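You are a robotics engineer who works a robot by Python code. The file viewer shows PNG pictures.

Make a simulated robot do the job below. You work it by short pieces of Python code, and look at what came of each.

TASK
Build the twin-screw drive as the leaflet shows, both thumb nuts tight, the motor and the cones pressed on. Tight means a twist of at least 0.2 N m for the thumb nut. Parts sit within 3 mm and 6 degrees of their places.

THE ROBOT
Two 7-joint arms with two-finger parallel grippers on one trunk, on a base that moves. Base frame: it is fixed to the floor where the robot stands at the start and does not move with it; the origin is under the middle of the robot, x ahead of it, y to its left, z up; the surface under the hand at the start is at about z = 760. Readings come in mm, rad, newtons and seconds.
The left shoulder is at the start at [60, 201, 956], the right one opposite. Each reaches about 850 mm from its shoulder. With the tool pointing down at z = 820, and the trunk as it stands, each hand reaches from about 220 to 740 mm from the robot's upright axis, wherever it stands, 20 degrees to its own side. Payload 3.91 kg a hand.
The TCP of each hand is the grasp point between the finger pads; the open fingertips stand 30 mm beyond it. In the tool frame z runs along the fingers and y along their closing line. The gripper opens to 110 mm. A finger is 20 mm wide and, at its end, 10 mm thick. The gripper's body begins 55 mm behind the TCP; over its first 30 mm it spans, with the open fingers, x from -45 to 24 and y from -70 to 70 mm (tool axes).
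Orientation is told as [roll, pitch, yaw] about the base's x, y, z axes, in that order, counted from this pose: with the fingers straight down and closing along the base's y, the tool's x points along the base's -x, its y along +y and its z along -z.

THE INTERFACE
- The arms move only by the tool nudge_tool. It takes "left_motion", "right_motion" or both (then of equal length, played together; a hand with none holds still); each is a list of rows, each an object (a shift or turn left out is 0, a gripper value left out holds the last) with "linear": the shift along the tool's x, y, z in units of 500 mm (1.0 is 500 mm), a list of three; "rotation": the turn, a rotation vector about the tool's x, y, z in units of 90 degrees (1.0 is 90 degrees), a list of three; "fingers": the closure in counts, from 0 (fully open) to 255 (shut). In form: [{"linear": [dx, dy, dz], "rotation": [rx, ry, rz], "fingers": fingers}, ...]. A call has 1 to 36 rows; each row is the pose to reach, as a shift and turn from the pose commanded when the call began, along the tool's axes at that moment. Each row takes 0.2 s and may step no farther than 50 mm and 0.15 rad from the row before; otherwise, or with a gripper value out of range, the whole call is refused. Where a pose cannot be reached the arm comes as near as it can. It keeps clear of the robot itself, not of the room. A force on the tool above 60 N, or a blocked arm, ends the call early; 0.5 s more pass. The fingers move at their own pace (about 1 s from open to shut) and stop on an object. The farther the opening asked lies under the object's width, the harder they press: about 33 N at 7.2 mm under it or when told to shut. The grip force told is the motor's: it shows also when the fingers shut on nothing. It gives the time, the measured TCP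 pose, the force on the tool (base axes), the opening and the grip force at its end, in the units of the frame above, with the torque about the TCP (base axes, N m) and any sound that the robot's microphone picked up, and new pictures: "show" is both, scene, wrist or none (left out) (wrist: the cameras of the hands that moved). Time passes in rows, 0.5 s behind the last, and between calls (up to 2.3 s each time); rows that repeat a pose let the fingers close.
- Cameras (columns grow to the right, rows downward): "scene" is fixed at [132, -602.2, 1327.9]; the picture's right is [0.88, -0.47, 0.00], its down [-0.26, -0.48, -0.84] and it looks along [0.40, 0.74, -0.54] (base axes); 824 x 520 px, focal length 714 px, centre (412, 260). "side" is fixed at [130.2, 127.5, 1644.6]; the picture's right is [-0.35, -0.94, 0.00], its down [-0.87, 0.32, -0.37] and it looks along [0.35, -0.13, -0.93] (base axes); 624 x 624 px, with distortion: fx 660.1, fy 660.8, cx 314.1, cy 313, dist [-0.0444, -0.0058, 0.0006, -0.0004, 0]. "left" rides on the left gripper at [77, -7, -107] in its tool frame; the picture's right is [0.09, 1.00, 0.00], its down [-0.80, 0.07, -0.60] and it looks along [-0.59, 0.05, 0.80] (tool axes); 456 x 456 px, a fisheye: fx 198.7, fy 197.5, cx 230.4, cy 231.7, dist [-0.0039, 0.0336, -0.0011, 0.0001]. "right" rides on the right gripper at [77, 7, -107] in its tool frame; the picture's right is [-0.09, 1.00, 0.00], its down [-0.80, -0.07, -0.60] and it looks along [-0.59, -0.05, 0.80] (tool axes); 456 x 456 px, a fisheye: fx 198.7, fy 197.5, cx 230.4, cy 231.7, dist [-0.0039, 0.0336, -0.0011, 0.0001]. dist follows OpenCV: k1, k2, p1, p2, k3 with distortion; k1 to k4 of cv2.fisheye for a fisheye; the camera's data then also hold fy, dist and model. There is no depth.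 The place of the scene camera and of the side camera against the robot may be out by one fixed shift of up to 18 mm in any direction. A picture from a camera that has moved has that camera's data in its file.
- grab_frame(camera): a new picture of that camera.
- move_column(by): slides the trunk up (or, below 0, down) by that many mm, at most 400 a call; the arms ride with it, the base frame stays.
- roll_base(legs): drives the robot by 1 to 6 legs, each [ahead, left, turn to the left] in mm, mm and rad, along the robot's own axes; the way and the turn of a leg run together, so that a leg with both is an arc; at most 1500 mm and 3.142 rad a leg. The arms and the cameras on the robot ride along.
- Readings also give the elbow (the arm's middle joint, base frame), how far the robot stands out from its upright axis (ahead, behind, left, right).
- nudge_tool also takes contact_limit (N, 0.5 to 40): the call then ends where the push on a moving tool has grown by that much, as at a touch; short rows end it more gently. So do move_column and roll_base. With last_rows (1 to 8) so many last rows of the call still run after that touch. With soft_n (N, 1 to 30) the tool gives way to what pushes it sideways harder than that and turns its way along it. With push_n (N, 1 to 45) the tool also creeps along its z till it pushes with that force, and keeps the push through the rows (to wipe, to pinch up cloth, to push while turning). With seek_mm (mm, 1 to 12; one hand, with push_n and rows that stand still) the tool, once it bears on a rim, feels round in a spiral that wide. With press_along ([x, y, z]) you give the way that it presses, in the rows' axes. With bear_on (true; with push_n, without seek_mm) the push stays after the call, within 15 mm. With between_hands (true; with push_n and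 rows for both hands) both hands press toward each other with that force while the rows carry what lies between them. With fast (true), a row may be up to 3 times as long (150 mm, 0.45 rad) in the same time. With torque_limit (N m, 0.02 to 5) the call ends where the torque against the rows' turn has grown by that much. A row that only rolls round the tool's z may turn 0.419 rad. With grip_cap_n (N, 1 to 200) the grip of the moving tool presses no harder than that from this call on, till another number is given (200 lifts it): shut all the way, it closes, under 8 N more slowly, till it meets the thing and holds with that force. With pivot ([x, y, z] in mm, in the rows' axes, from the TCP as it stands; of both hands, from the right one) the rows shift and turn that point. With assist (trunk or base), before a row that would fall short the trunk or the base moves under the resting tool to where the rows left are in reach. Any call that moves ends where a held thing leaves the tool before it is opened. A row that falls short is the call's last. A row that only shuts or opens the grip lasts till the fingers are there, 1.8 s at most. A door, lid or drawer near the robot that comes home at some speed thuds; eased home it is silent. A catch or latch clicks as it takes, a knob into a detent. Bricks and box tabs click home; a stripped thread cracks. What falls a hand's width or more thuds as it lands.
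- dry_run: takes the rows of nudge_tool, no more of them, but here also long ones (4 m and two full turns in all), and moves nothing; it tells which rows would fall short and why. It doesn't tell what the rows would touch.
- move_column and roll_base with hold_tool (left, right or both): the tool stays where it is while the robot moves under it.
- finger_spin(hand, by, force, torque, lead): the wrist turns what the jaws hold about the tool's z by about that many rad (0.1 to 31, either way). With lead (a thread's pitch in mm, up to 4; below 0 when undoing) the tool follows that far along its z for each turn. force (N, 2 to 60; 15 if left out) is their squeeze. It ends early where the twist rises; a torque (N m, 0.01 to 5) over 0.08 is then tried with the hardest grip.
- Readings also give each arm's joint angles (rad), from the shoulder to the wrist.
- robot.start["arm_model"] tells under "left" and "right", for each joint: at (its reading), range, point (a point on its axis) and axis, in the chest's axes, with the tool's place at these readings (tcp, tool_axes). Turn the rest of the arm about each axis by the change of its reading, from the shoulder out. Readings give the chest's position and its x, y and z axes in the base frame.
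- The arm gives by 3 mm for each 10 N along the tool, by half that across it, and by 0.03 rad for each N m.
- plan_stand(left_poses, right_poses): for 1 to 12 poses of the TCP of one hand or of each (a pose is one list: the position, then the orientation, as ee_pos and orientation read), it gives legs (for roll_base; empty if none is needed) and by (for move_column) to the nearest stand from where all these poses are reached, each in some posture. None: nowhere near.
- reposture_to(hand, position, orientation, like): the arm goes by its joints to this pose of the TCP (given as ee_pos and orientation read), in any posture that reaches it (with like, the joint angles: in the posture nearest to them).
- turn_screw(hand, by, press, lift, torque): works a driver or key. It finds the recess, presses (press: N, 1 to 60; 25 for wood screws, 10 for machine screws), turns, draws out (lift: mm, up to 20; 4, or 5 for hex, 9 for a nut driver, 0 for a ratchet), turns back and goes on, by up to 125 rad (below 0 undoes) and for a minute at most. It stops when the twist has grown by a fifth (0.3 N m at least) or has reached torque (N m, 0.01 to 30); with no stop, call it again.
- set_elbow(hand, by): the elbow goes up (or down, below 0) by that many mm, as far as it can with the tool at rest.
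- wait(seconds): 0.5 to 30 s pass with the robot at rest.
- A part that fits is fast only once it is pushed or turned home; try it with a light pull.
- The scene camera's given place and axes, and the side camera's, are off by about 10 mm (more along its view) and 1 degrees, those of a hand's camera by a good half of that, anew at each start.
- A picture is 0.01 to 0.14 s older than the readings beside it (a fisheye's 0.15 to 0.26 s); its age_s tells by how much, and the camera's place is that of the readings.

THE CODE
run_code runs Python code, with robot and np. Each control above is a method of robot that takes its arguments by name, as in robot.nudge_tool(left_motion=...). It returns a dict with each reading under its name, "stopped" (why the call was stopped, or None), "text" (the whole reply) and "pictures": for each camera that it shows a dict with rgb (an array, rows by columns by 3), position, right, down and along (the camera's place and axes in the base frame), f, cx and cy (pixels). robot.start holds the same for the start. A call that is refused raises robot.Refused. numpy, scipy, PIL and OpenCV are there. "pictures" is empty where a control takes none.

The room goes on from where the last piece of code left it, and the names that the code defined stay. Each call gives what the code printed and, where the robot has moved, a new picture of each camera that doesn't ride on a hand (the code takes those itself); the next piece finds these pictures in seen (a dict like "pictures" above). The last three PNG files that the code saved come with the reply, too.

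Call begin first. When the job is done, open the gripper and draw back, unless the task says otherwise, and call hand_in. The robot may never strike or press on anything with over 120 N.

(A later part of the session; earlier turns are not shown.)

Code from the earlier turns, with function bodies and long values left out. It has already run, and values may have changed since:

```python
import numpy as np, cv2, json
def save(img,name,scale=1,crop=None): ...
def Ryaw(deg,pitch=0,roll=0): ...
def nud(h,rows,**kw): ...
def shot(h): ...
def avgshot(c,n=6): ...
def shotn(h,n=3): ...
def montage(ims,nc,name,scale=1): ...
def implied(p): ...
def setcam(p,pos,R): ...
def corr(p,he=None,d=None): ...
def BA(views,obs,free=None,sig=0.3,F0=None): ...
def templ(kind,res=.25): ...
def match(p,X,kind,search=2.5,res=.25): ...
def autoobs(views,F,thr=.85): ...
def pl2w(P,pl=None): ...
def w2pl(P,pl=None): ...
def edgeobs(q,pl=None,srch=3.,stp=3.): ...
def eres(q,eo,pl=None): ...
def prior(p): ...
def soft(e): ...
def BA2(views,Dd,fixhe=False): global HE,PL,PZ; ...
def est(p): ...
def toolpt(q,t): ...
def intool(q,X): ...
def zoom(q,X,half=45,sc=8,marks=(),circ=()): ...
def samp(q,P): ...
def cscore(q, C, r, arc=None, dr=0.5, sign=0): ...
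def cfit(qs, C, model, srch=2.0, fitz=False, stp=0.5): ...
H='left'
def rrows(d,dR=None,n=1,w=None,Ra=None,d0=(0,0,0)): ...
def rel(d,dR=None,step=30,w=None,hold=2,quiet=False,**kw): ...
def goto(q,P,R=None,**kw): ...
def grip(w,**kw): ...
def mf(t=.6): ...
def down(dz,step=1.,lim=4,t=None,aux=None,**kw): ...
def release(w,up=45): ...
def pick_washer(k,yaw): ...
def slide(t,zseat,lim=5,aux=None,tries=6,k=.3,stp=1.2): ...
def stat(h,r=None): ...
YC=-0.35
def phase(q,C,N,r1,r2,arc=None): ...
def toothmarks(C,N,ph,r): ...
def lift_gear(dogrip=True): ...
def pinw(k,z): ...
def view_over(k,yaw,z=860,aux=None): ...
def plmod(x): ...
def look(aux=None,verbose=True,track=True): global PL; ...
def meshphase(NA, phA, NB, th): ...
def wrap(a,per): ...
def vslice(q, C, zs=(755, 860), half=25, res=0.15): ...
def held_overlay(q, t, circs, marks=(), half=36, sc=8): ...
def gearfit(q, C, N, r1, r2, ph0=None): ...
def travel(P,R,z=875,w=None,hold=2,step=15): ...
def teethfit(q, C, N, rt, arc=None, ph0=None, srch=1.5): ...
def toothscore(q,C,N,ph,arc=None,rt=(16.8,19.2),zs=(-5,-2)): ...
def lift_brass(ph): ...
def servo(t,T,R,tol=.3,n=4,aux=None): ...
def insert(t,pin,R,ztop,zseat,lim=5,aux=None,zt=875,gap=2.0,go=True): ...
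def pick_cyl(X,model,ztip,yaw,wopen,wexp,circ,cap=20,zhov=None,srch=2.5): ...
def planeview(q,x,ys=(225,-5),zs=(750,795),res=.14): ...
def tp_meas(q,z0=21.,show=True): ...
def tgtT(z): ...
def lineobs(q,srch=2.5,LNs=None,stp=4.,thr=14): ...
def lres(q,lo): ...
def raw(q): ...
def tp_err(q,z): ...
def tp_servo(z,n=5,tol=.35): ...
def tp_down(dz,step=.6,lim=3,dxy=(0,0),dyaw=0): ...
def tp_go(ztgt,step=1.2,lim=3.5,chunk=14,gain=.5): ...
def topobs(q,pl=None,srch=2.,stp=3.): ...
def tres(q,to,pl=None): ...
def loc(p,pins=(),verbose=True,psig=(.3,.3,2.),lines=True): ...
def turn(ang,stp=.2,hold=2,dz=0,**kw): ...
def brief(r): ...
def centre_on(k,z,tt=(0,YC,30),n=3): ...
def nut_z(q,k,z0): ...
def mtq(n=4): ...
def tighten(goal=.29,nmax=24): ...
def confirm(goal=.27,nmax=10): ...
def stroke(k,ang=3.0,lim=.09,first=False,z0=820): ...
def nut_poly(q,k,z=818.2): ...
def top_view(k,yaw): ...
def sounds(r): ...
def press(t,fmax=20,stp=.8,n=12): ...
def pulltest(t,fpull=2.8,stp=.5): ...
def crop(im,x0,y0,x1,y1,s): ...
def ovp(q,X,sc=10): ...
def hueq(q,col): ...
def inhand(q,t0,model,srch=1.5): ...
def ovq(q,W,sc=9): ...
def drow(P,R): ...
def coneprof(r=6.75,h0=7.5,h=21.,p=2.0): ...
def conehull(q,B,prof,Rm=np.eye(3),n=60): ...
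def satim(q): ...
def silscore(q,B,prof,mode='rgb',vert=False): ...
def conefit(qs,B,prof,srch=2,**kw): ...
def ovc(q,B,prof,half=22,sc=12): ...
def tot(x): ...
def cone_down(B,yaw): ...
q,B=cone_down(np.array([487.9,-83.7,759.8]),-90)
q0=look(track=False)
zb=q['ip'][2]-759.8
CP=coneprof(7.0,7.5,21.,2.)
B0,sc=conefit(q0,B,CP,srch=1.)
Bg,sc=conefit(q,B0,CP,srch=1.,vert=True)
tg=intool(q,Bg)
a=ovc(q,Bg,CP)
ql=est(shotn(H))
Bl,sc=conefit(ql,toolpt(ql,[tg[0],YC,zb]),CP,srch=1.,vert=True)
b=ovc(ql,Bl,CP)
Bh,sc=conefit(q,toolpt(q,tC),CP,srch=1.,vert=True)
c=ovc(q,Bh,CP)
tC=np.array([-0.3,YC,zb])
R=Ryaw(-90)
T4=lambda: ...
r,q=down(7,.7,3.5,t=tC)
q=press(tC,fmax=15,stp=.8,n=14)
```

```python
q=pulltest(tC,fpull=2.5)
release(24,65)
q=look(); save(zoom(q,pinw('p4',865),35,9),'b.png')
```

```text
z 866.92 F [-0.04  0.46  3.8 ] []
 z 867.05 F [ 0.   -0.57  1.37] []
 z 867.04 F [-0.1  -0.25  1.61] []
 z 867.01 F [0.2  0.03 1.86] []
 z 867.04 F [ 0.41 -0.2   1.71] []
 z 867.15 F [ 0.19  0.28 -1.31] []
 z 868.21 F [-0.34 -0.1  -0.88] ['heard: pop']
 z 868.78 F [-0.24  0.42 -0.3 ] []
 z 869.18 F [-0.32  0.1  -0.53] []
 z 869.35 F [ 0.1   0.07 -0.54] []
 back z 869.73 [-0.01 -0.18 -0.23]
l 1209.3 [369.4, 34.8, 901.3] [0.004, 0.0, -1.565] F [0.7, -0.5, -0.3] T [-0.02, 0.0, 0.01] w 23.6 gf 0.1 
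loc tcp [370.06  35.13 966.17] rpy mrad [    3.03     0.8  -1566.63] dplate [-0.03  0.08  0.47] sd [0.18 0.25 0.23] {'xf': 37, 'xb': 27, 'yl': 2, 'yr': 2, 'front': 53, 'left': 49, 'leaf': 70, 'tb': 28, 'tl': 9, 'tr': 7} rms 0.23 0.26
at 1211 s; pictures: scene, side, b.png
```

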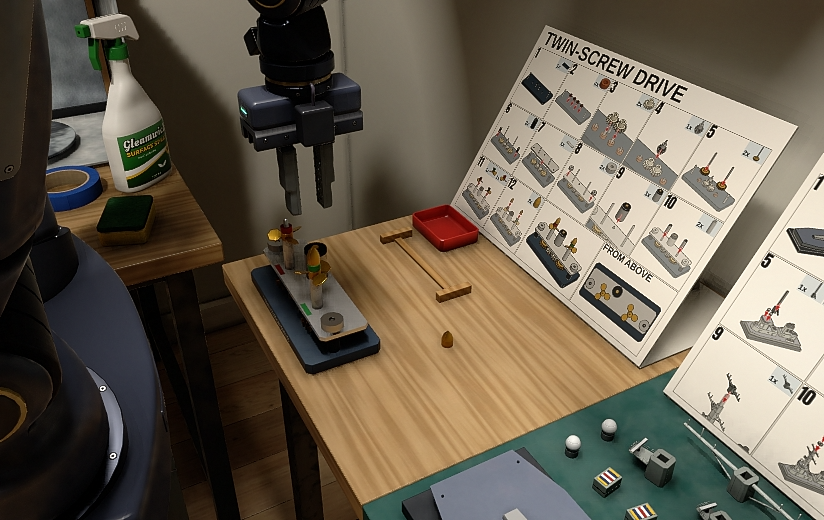

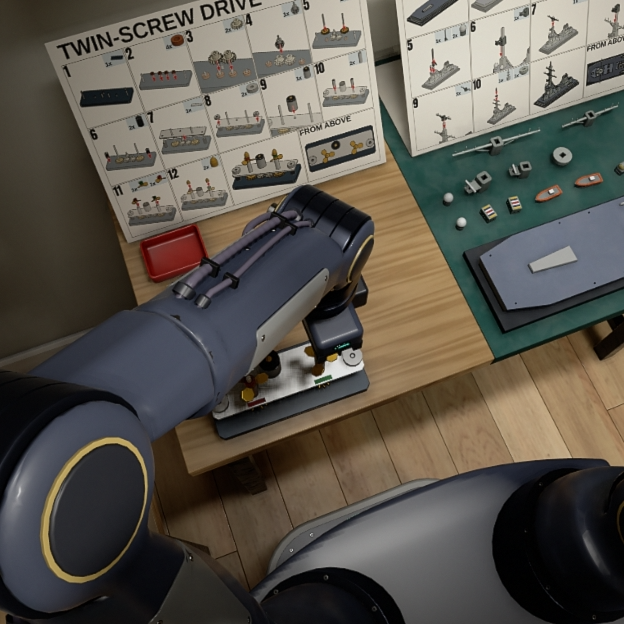

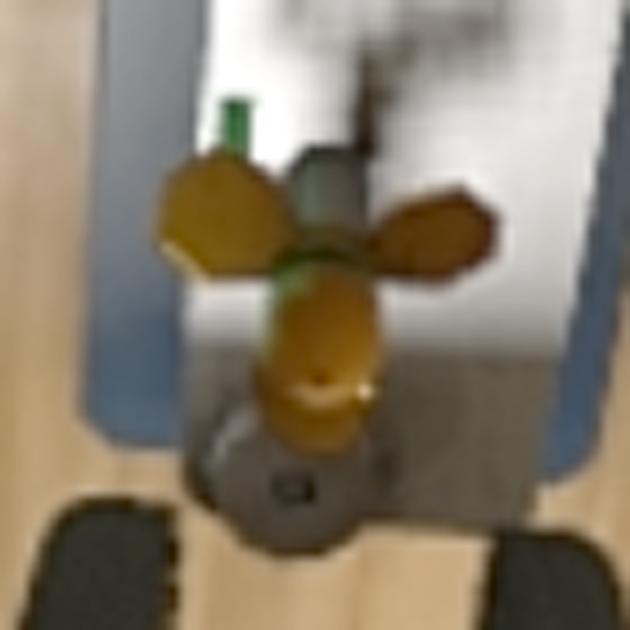

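```python
_nud0=nud
def nud(h,rows,**kw):
    r=_nud0(h,rows,**kw); s=sounds(r)
    if s: print('   SOUND',r['time_s'],s)
    return r
R=Ryaw(-90)
q=look(); r=goto(q,pinw('p4',925)-R@[0,YC,0],R,step=10)
q=look(); Bc,sc=conefit(q,pinw('p4',867),CP,srch=1.5); print(w2pl(Bc),sc); a=ovc(q,Bc,CP)
q=servo(np.array([0,YC,30.]),lambda: pl2w([-0.2,-46.3,890]).reshape(-1)[:3],R,tol=.5,n=2)
r=rel([0,0,-21.5],step=3,contact_limit=2)
q=look(); Bc,sc=conefit(q,pinw('p4',867),CP,srch=1.5); print(w2pl(Bc),intool(q,Bc),sc); b=ovc(q,Bc,CP)
montage([a,b],2,'b.png')
```

```text
loc tcp [370.06  35.14 966.16] rpy mrad [    3.01     0.8  -1566.47] dplate [-0.    0.05  0.21] sd [0.18 0.24 0.22] {'xf': 37, 'xb': 28, 'yl': 2, 'yr': 2, 'front': 53, 'left': 49, 'leaf': 70, 'tb': 28, 'tl': 9, 'tr': 8} rms 0.23 0.23
l 1212.8 [369.0, 35.3, 925.7] [-0.002, -0.002, -1.57] F [0.0, -0.7, 0.0] T [0.01, 0.03, 0.02] w 23.6 gf 0.0 
loc tcp [369.63  35.05 924.87] rpy mrad [   -3.32    -2.62 -1573.5 ] dplate [-0.1   0.13 -0.12] sd [0.14 0.23 0.2 ] {'xf': 47, 'xb': 31, 'yl': 2, 'front': 53, 'leaf': 63, 'tb': 19, 'tl': 8, 'tr': 3} rms 0.13 0.10
[[  0.12 -45.47 867.  ]] 1.3515537977218628
 servo err [ 0.21 -0.2  -4.84] rot mrad [ 2.56 -3.27  2.75] sd [0.14 0.23 0.19]
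 servo err [ 0.2  -0.04  0.49] rot mrad [ 2.99 -2.04  0.47] sd [0.13 0.25 0.2 ]
l 1215.7 [370.4, 34.5, 896.8] [-0.002, -0.004, -1.57] F [0.2, 0.6, 0.1] T [0.0, 0.0, -0.02] w 23.6 gf 0.1 
loc tcp [370.61  35.16 897.14] rpy mrad [   -2.72    -2.94 -1572.22] dplate [0.07 0.02 0.47] sd [0.11 0.23 0.17] {'xf': 52, 'xb': 33, 'yl': 2, 'front': 50, 'leaf': 56, 'tb': 23, 'tl': 5, 'tr': 5} rms 0.11 0.15
[[ -0.16 -45.3  867.  ]] [ 0.77 -1.13 30.14] 1.2945373058319092
at 1216 s; pictures: scene, side, b.png
```

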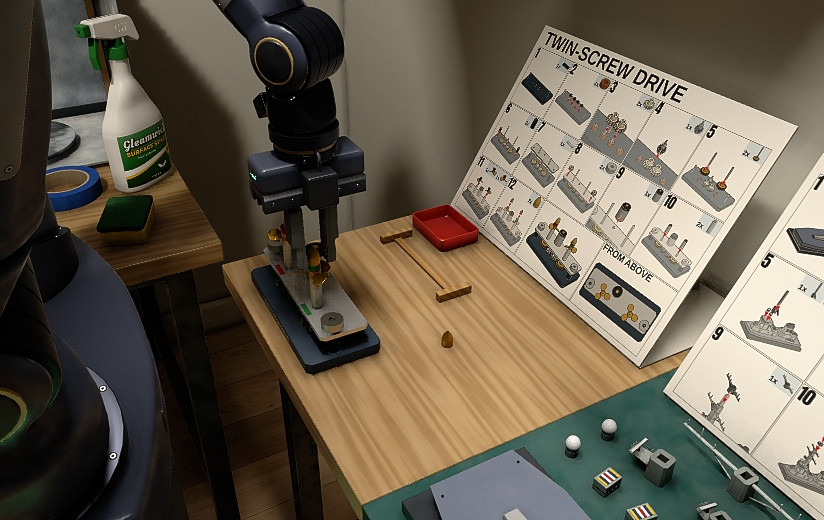

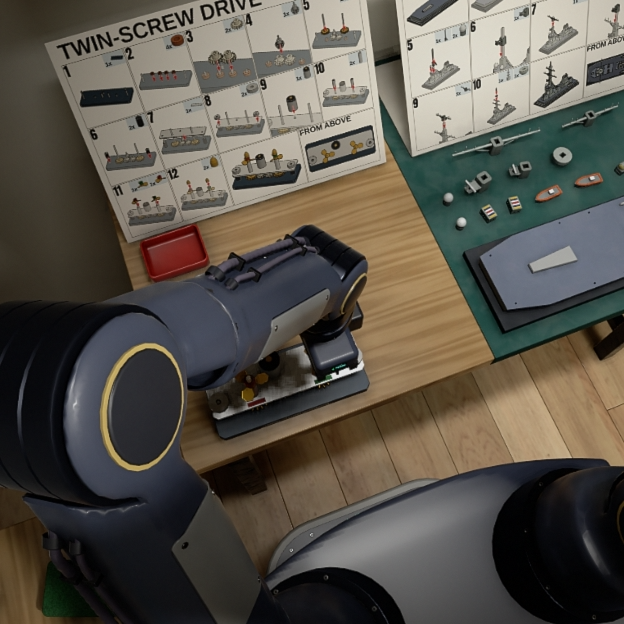

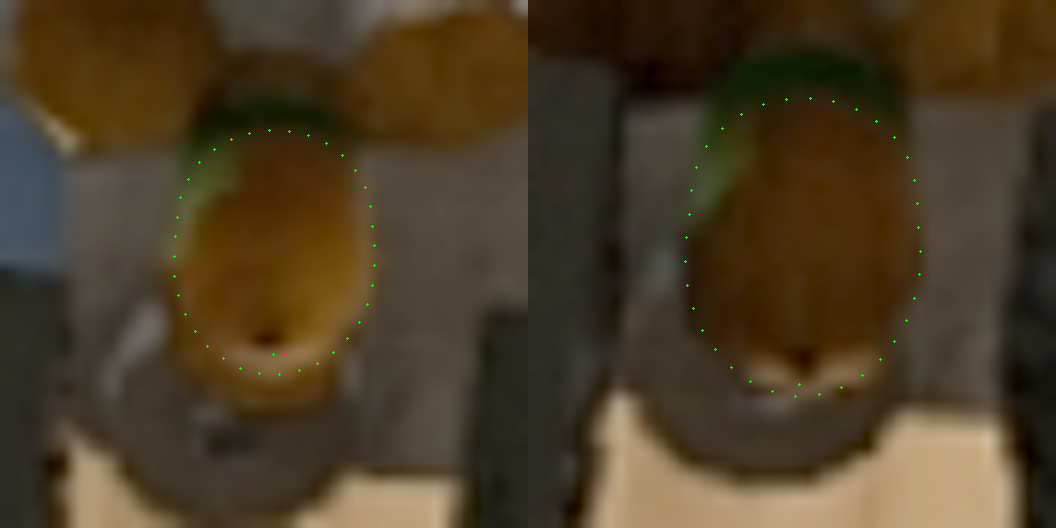

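```python
rel([-0.6,0,0.3],hold=1,quiet=True)
r=grip(0,grip_cap_n=25); q=look(); print(mf())
Bg,sc=conefit(q,toolpt(q,[0,YC,30.5]),CP,srch=1.5,vert=True); print(intool(q,Bg)); a=ovc(q,Bg,CP)
tC2=np.array([0,YC,30.5])
q=press(tC2,fmax=14,stp=.7,n=14)
Bg,sc=conefit(q,toolpt(q,[0,YC,30.5]),CP,srch=1.5,vert=True); print(intool(q,Bg)); b=ovc(q,Bg,CP)
montage([a,b],2,'b.png')
```

```text
SOUND 1217.3 ['heard: snap']
l 1217.3 [370.0, 34.5, 898.6] [-0.003, 0.0, -1.57] F [0.8, -0.2, 2.4] T [-0.01, 0.01, -0.01] w 12.8 gf 23.7  heard: snap
loc tcp [370.33  34.83 898.77] rpy mrad [   -3.98    -0.46 -1572.16] dplate [0.05 0.01 0.32] sd [0.1  0.23 0.17] {'xf': 53, 'xb': 35, 'yl': 2, 'yr': 1, 'front': 50, 'leaf': 56, 'tb': 29, 'tl': 6, 'tr': 2} rms 0.13 0.19
[-0.14 -0.19  2.79]
[ 1.65  0.85 30.49]
 z 868.41 [  0.06 -46.38] F [-0.55  0.33  4.39] w 12.8 []
 z 868.46 [  0.1  -46.54] F [-0.3   0.37  7.25] w 12.8 []
 z 868.49 [  0.15 -46.53] F [-0.22  0.25  6.99] w 12.8 []
 z 868.44 [  0.14 -46.91] F [-0.64  0.5   9.58] w 12.8 []
 z 868.52 [ -0.18 -46.97] F [ 0.24  0.86 11.87] w 12.8 []
 z 868.44 [ -0.26 -47.3 ] F [ 0.96  0.96 13.82] w 12.8 []
 z 868.47 [ -0.07 -47.11] F [-0.66  0.21 14.7 ] w 12.8 []
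[ 1.11 -0.05 30.5 ]
at 1223 s; pictures: scene, side, b.png
```

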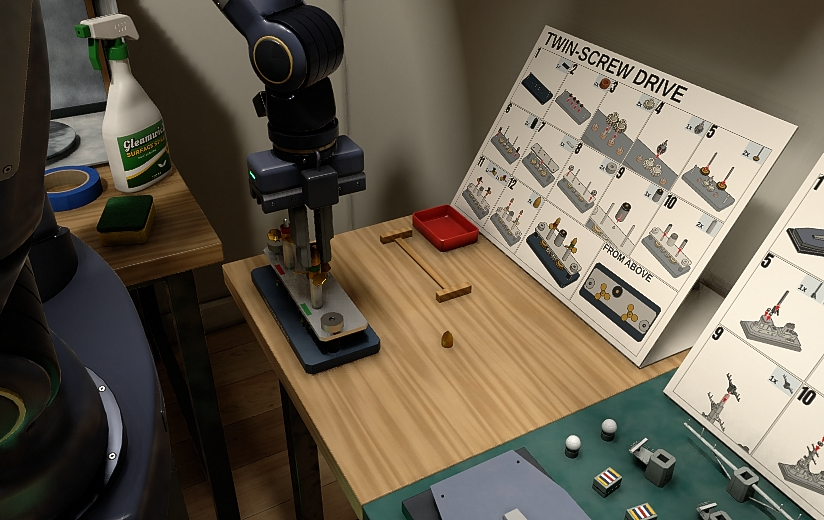

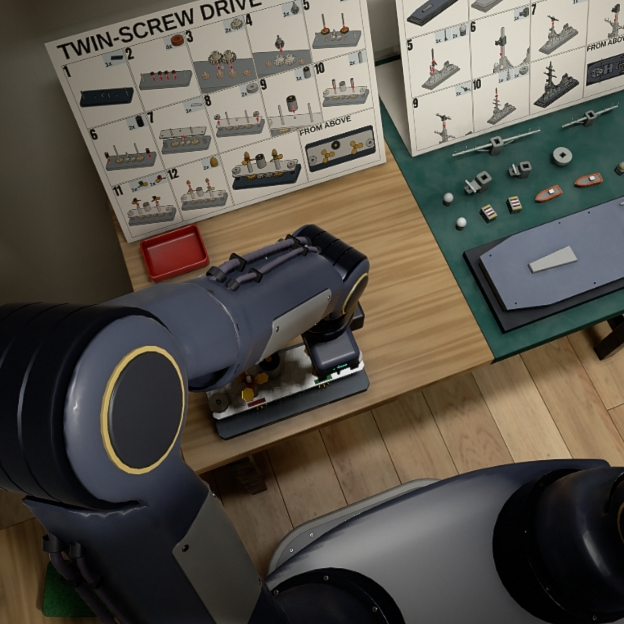

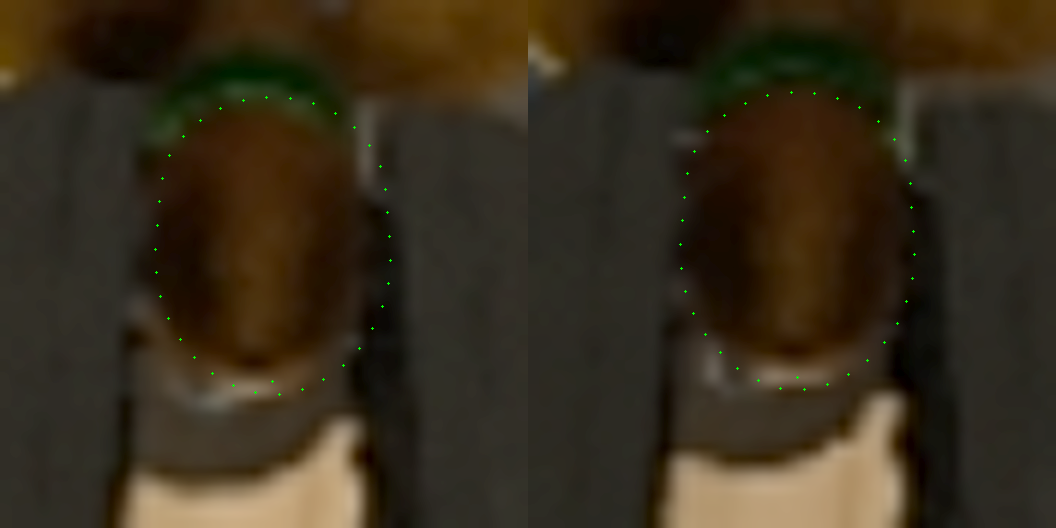

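```python
rel([0,0,2.2],step=1,hold=2); print(mf())
release(24,65)
q=look(); a=zoom(q,pinw('p4',865),35,8); save(a,'a.png')
CP=coneprof(6.9,7.5,20.3,2.)
q,B=cone_down(np.array([496.5,-49,759.8]),-90)
```

```text
l 1223.9 [369.0, 33.9, 899.0] [0.001, -0.002, -1.572] F [0.3, -0.5, 8.7] T [0.01, -0.04, 0.0] w 12.8 gf 23.6 
[0.06 0.12 8.68]
l 1226.5 [370.8, 33.9, 898.1] [0.001, -0.002, -1.572] F [0.3, 0.0, 0.0] T [0.0, 0.0, 0.0] w 23.7 gf 0.1 
loc tcp [368.29  34.76 958.48] rpy mrad [   -0.35    -1.98 -1573.  ] dplate [ 0.01 -0.07 -0.06] sd [0.16 0.24 0.21] {'xf': 38, 'xb': 31, 'yl': 2, 'yr': 2, 'front': 54, 'left': 40, 'leaf': 70, 'tb': 27, 'tl': 9, 'tr': 6} rms 0.21 0.21
l 1232.1 [496.5, -49.2, 823.3] [-0.002, -0.001, -1.572] F [-0.2, -0.3, 0.1] T [0.01, 0.02, 0.01] w 27.5 gf 0.0 
loc tcp [497.47 -48.44 822.68] rpy mrad [   -1.23    -1.99 -1573.45] dplate [-0.   -0.05  0.  ] sd [0.59 0.39 0.38] {'yr': 7, 'front': 3, 'leaf': 46, 'tr': 10} rms 0.03 0.05
[496.78 -48.67 759.8 ] 1.2239329814910889
l 1234.0 [497.4, -48.2, 796.7] [0.0, 0.001, -1.563] F [-0.2, -0.8, 1.2] T [-0.04, -0.01, 0.04] w 27.5 gf 0.2 
loc tcp [497.26 -47.24 796.06] rpy mrad [   -0.77     0.25 -1564.57] dplate [-0.   -0.06  0.01] sd [0.68 0.41 0.44] {'yr': 9, 'front': 1, 'leaf': 34, 'tr': 12} rms 0.07 0.19
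[496.96 -48.17 759.8 ] [-0.93 -0.28 36.26] 1.394517183303833
l 1235.6 [497.1, -48.3, 791.0] [0.0, 0.001, -1.563] F [-0.6, -0.3, -0.4] T [0.03, -0.03, 0.03] w 27.5 gf 0.0 
loc tcp [497.61 -48.4  790.98] rpy mrad [   -1.03     0.11 -1563.19] dplate [0.   0.06 0.16] sd [0.61 0.4  0.33] {'yr': 9, 'front': 2, 'leaf': 32, 'tr': 6} rms 0.03 0.02
[496.37 -48.8  759.8 ] [-0.39 -1.21 31.18] 1.4718773365020752
at 1236 s; pictures: scene, side, a.png, b.png
```

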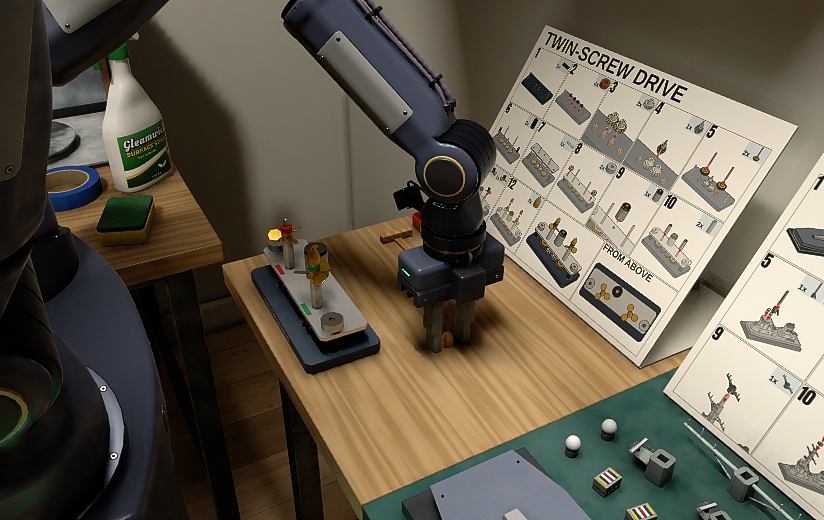

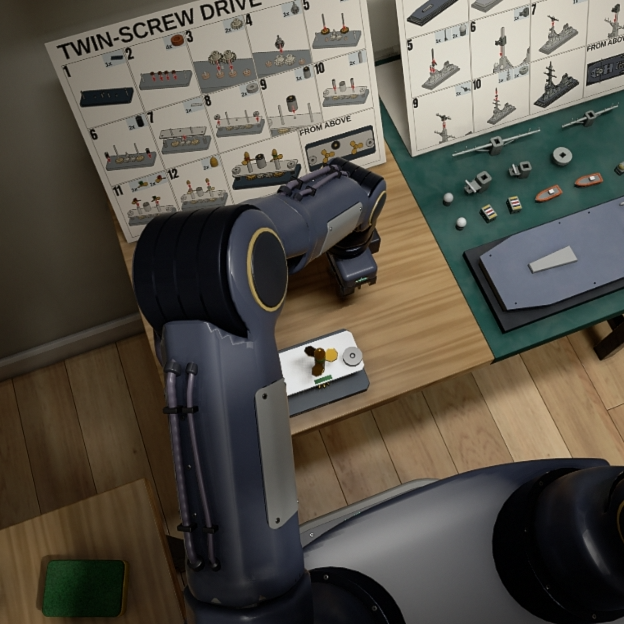

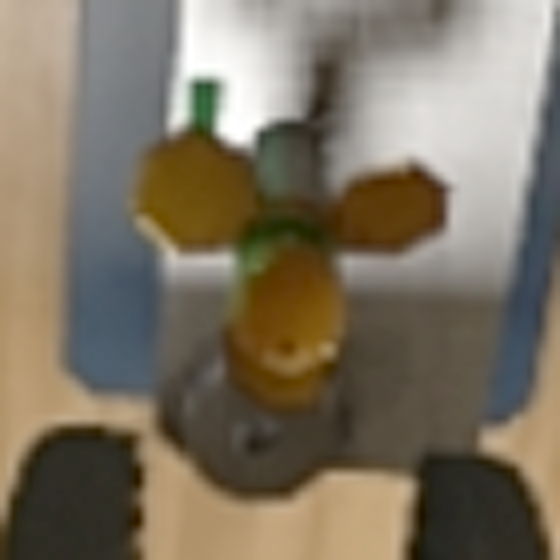

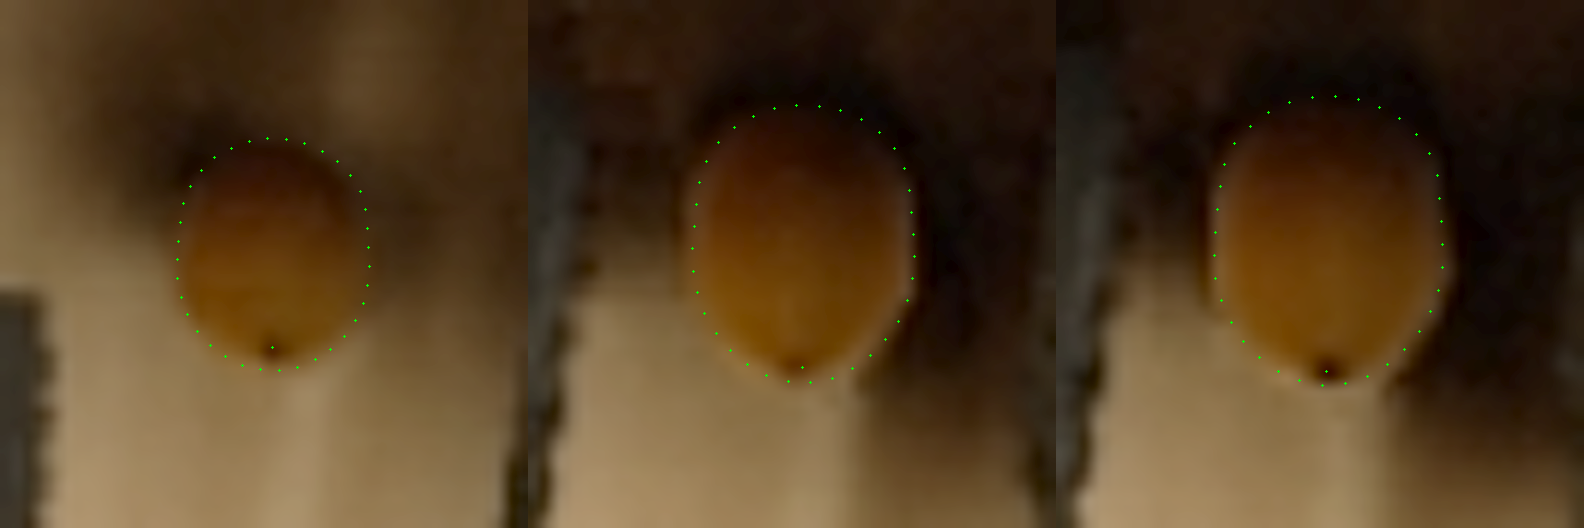

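```python
rel([-.6,0,0],hold=1,quiet=True)
r=grip(0,grip_cap_n=28); q=look(track=False); zb=q['ip'][2]-759.8; qg=q; print(zb)
assert abs(r['left_width']-12.6)<1.5
Bg,sc=conefit(q,B,CP,srch=1.,vert=True); tg=intool(q,Bg); print(tg); a=ovc(q,Bg,CP)
rel([0,0,12],step=6,hold=0,quiet=True); rel([0,0,45],hold=1)
ql=est(shotn(H)); Bl,sc=conefit(ql,toolpt(ql,[tg[0],YC,zb]),CP,srch=1.,vert=True); tl=intool(ql,Bl); print(tl); b=ovc(ql,Bl,CP)
tC=np.array([tl[0],YC,zb]); R=Ryaw(90)
travel(pinw('p1',873.7)+[0,0,10]-R@tC,R,z=965)
q=look(); Bh,sc=conefit(q,toolpt(q,tC),CP,srch=1.,vert=True); print(intool(q,Bh)); c=ovc(q,Bh,CP)
montage([a,b,c],3,'b.png'); save(cv2.resize(q['rgb'],None,fx=2,fy=2),'a.png')
```

```text
l 1237.3 [496.7, -48.8, 790.7] [0.003, -0.003, -1.562] F [0.8, -0.6, 0.4] T [0.01, 0.01, 0.04] w 13.2 gf 26.7 
loc tcp [497.61 -48.81 790.73] rpy mrad [    2.88    -3.04 -1561.95] dplate [ 0.    0.04 -0.01] sd [0.63 0.39 0.35] {'yr': 9, 'front': 3, 'leaf': 32, 'tr': 8} rms 0.04 0.06
30.928722944496826
[-0.36  0.28 30.93]
l 1239.0 [496.7, -48.2, 847.9] [0.002, -0.003, -1.562] F [-1.1, -0.3, -0.4] T [0.01, 0.0, 0.0] w 13.2 gf 26.3 
[-0.87 -0.14 30.93]
l 1247.6 [372.1, 126.6, 916.8] [0.002, 0.001, 1.576] F [0.0, 0.5, 0.4] T [0.0, -0.01, 0.0] w 13.2 gf 27.1 
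loc tcp [371.57 126.36 915.17] rpy mrad [   1.64   -0.05 1577.5 ] dplate [0.25 0.14 1.47] sd [0.14 0.24 0.18] {'xf': 52, 'xb': 44, 'yr': 2, 'front': 62, 'left': 62, 'leaf': 16, 'tb': 6, 'tl': 1, 'tr': 8} rms 0.12 0.17
[-0.89  0.02 30.93]
at 1248 s; pictures: scene, side, b.png, a.png
```

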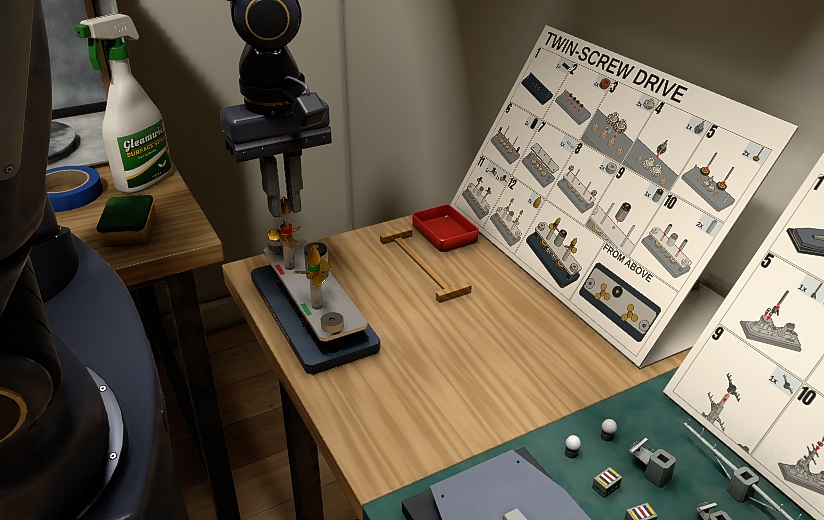

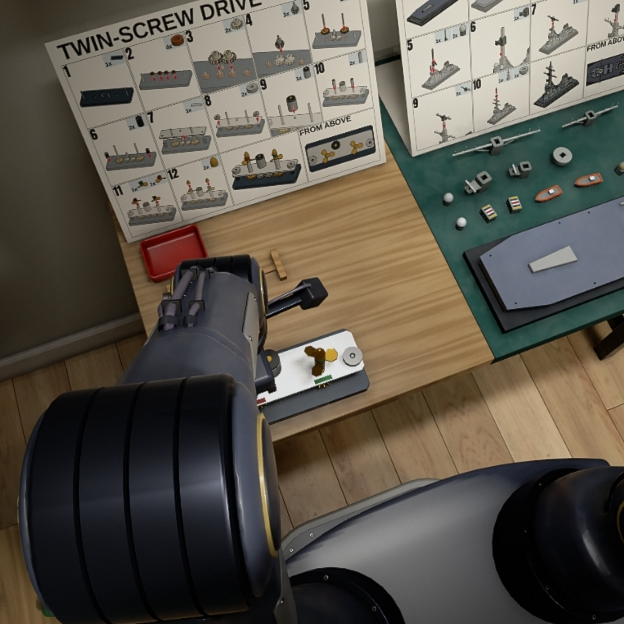

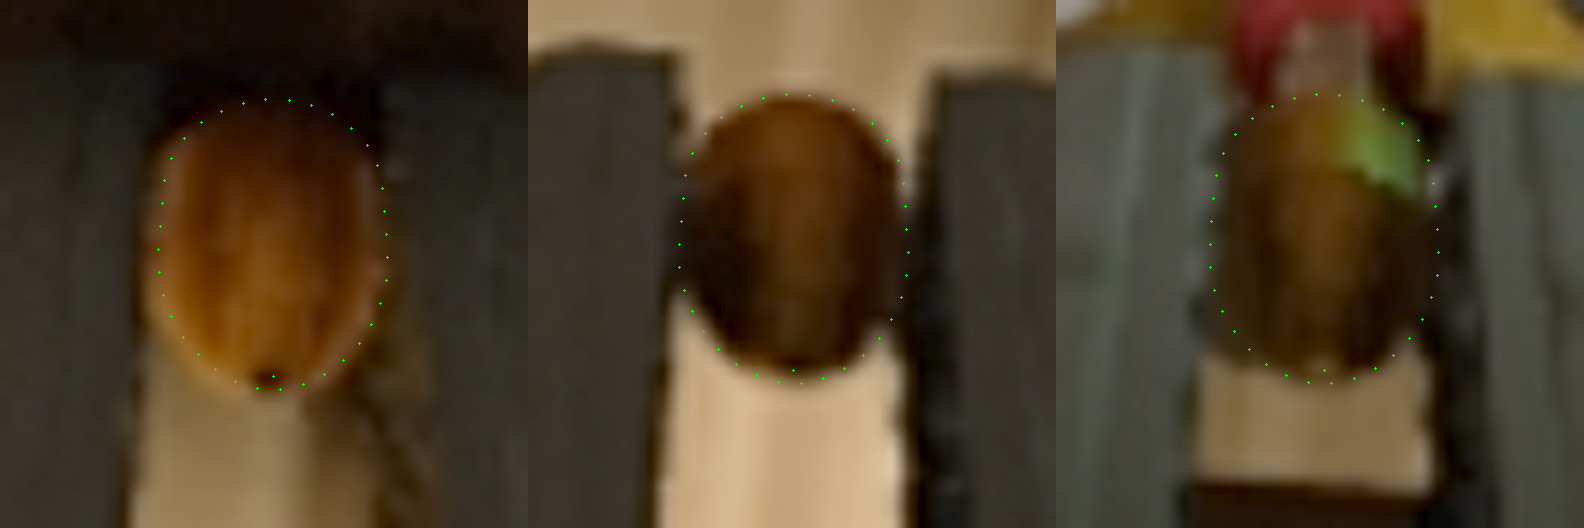

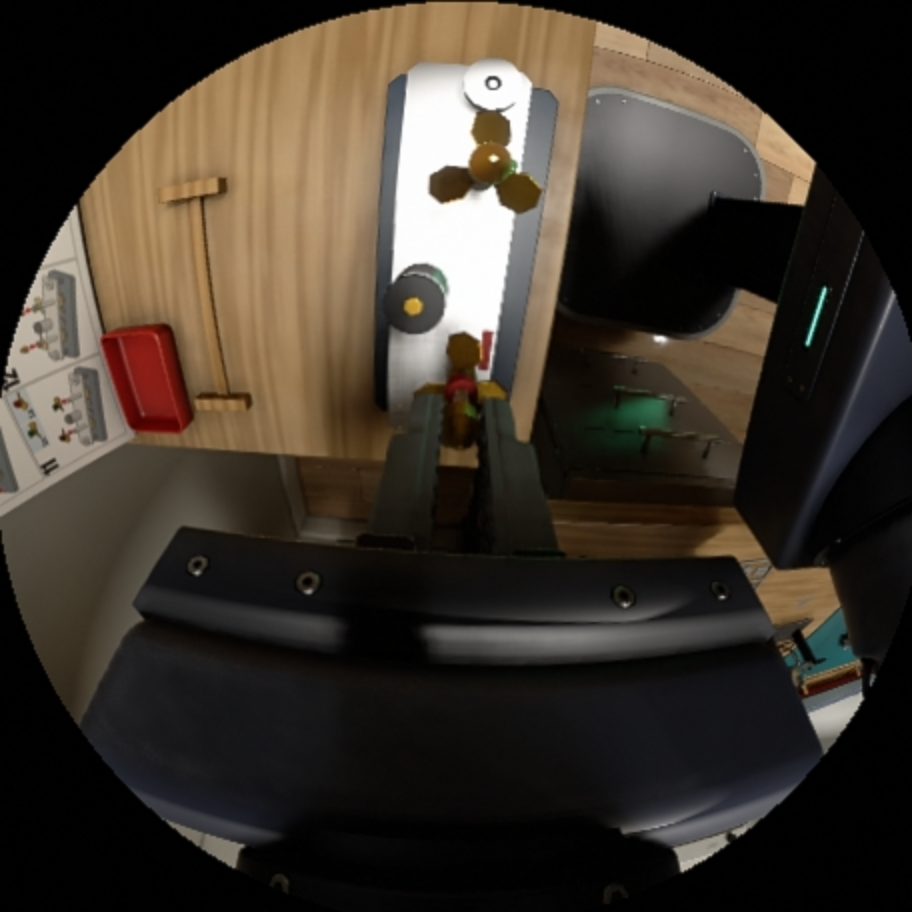

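```python
tC=np.array([-0.8,YC,zb]); R=Ryaw(90)
T1=lambda: pl2w([-0.2,46.2,876.2]).reshape(-1)[:3]
q=servo(tC,T1,R,tol=.45,n=4)
r,q=down(6.5,.7,3.5,t=tC); print(sounds(r))
save(zoom(q,toolpt(q,tC),40,8),'b.png')
```

```text
servo err [-0.65  0.24 -8.02] rot mrad [ 0.02 -1.89 -7.02] sd [0.14 0.24 0.18]
 servo err [0.26 0.45 0.07] rot mrad [-1.38 -2.18  2.28] sd [0.13 0.29 0.17]
 servo err [ 0.25  0.37 -0.23] rot mrad [-1.2  -2.07  2.58] sd [0.13 0.28 0.17]
 ->tcp [371.53 126.82 900.43] F [-0.22 -0.06 -0.19] T [0.01, -0.04, 0.02] w 13.2 pt(plate) [  0.18  46.39 869.5 ]
[]
at 1252 s; pictures: scene, side, b.png
```

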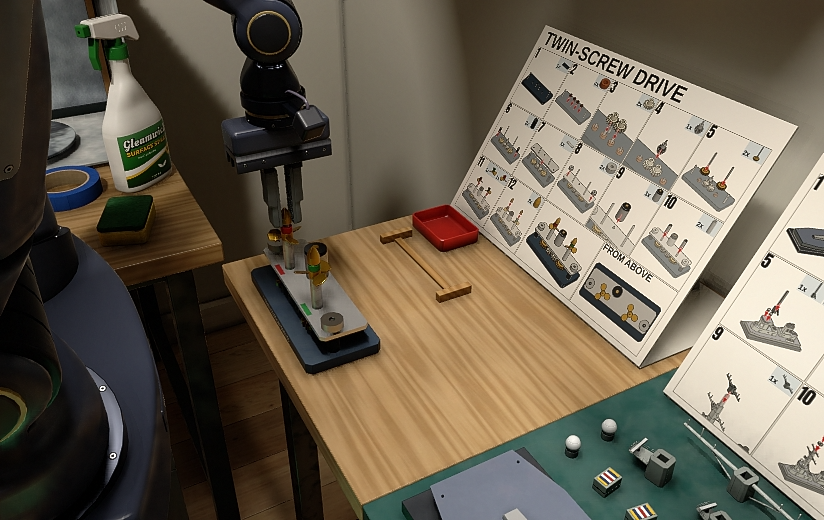

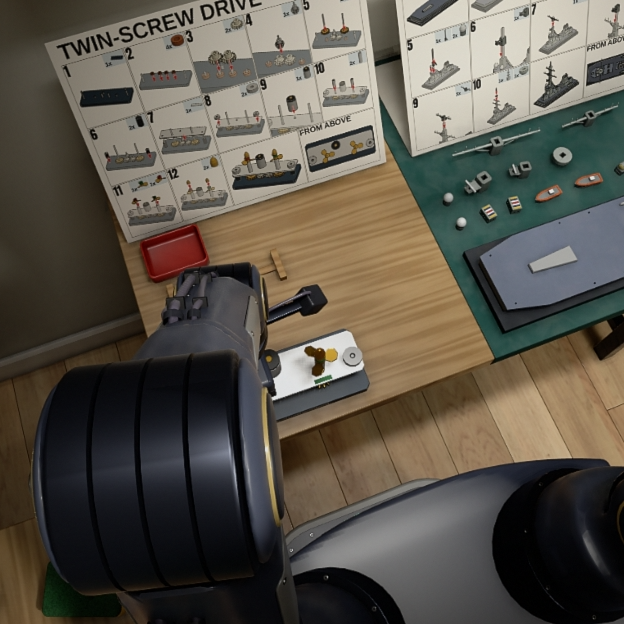

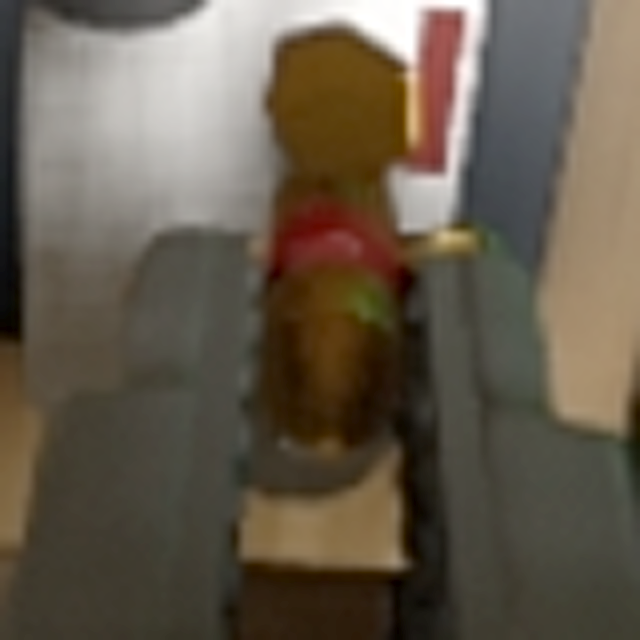

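```python
q=press(tC,fmax=14,stp=.8,n=14)
save(zoom(q,toolpt(q,tC),40,8),'b.png')
```

```text
z 868.93 [ 0.12 46.38] F [ 0.21 -0.19 -0.34] w 13.2 []
 z 868.34 [ 0.09 46.16] F [-0.23  0.36  0.03] w 13.2 []
 z 866.70 [ 0.14 46.19] F [-0.09 -0.2  -0.28] w 13.2 []
 z 866.20 [ 0.1  46.11] F [-0.08 -0.31 -0.27] w 13.2 []
 z 866.10 [ 0.04 46.11] F [ 0.05  0.17 -0.38] w 13.2 []
   SOUND 1256.2 ['heard: snap']
 z 865.29 [-0.01 46.27] F [-0.5   0.55  3.  ] w 13.2 ['heard: snap']
 z 865.42 [-0.28 46.37] F [ 0.36 -0.03  4.74] w 13.2 []
 z 865.39 [ 0.   46.26] F [0.06 0.54 7.8 ] w 13.2 []
 z 865.37 [-0.23 46.28] F [-0.02  0.19  7.22] w 13.2 []
 z 865.40 [ 0.07 46.14] F [-0.38  0.43 10.33] w 13.2 []
 z 865.44 [ 0.06 46.05] F [ 0.07  0.61 13.26] w 13.2 []
 z 865.41 [ 0.18 46.  ] F [-0.41  0.2  16.23] w 13.2 []
at 1261 s; pictures: scene, side, b.png
```

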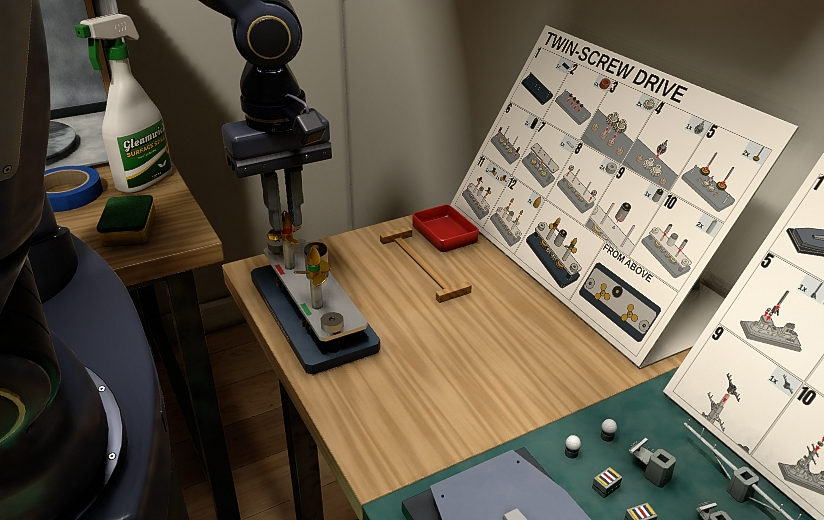

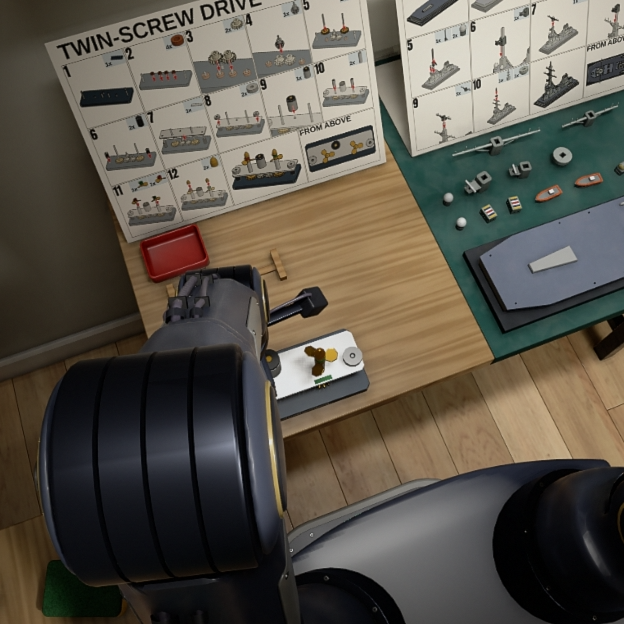

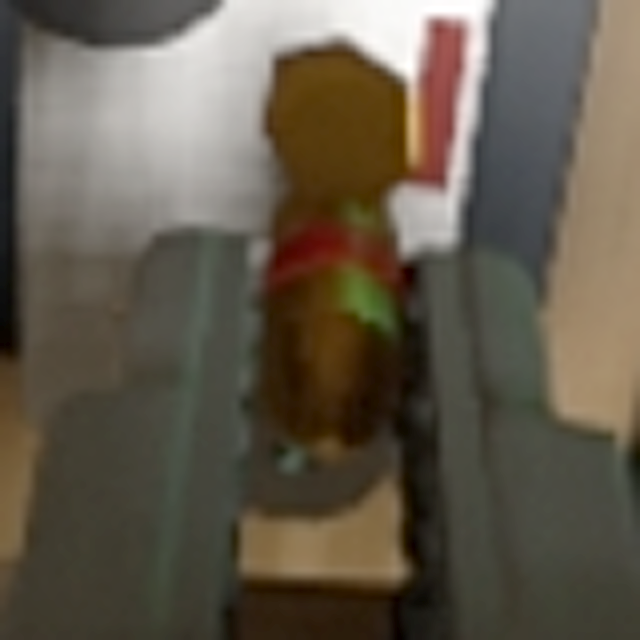

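```python
rel([0,0,2.4],step=1,hold=2)
release(24,70)
FV=[]
for P,yaw in (([370,150,975],90),([480,80,960],0),([370,10,975],-90)):
    travel(P,Ryaw(yaw),z=975,w=100); FV.append(look())
ims=[cv2.resize(zoom(q,pl2w([0,0,840]).reshape(-1)[:3],85,4),(680,680)) for q in FV]
montage(ims,3,'a.png')
travel([520,-100,1000],Ryaw(-45),z=1000)
im=avgshot('scene',8); save(crop(im,240,195,395,385,6),'b.png')
im=avgshot('side',8); save(crop(im,190,320,385,450,6),'c.png')
```

```text
l 1261.7 [370.2, 127.4, 896.5] [0.001, 0.001, 1.568] F [0.3, 0.7, 10.2] T [0.03, -0.02, -0.02] w 13.2 gf 26.8 
l 1263.3 [370.3, 127.2, 896.7] [0.004, -0.001, 1.568] F [-0.4, -0.1, -0.7] T [0.06, -0.02, -0.01] w 23.6 gf 0.0 
l 1267.6 [371.3, 150.0, 975.1] [-0.001, 0.001, 1.575] F [-0.4, 0.0, -0.6] T [-0.02, -0.04, 0.0] w 99.9 gf 0.0 
loc tcp [371.08 150.02 975.29] rpy mrad [  -0.42    1.41 1572.76] dplate [-0.14 -0.11 -0.12] sd [0.2  0.26 0.23] {'xf': 21, 'xb': 34, 'yl': 2, 'yr': 2, 'front': 62, 'left': 57, 'leaf': 22, 'tb': 21, 'tl': 9, 'tr': 10} rms 0.21 0.28
l 1271.4 [479.1, 80.5, 959.0] [0.002, -0.001, -0.002] F [0.5, 0.3, -0.8] T [0.02, 0.0, 0.0] w 99.9 gf 0.0 
loc tcp [478.99  79.25 958.73] rpy mrad [ 0.6  -2.05 -2.6 ] dplate [-0.14 -0.09  1.57] sd [0.17 0.25 0.2 ] {'xf': 32, 'xb': 53, 'yl': 1, 'yr': 2, 'front': 65, 'left': 53, 'leaf': 46, 'tb': 11, 'tl': 8, 'tr': 10} rms 0.18 0.18
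l 1275.7 [369.6, 10.9, 975.4] [0.002, -0.003, -1.57] F [-0.4, -0.6, -1.0] T [0.05, 0.01, 0.02] w 99.9 gf 0.1 
loc tcp [369.25  11.77 975.15] rpy mrad [   -0.33    -2.49 -1570.19] dplate [ 0.02 -0.07 -0.49] sd [0.21 0.27 0.27] {'xf': 30, 'xb': 26, 'yl': 2, 'front': 59, 'leaf': 35, 'tb': 26, 'tl': 8, 'tr': 9} rms 0.18 0.18
l 1279.4 [519.5, -100.4, 1001.4] [-0.005, 0.002, -0.785] F [0.2, -0.1, -0.4] T [-0.02, 0.01, 0.02] w 99.9 gf 0.0
at 1279 s; pictures: scene, side, b.png, c.png
```

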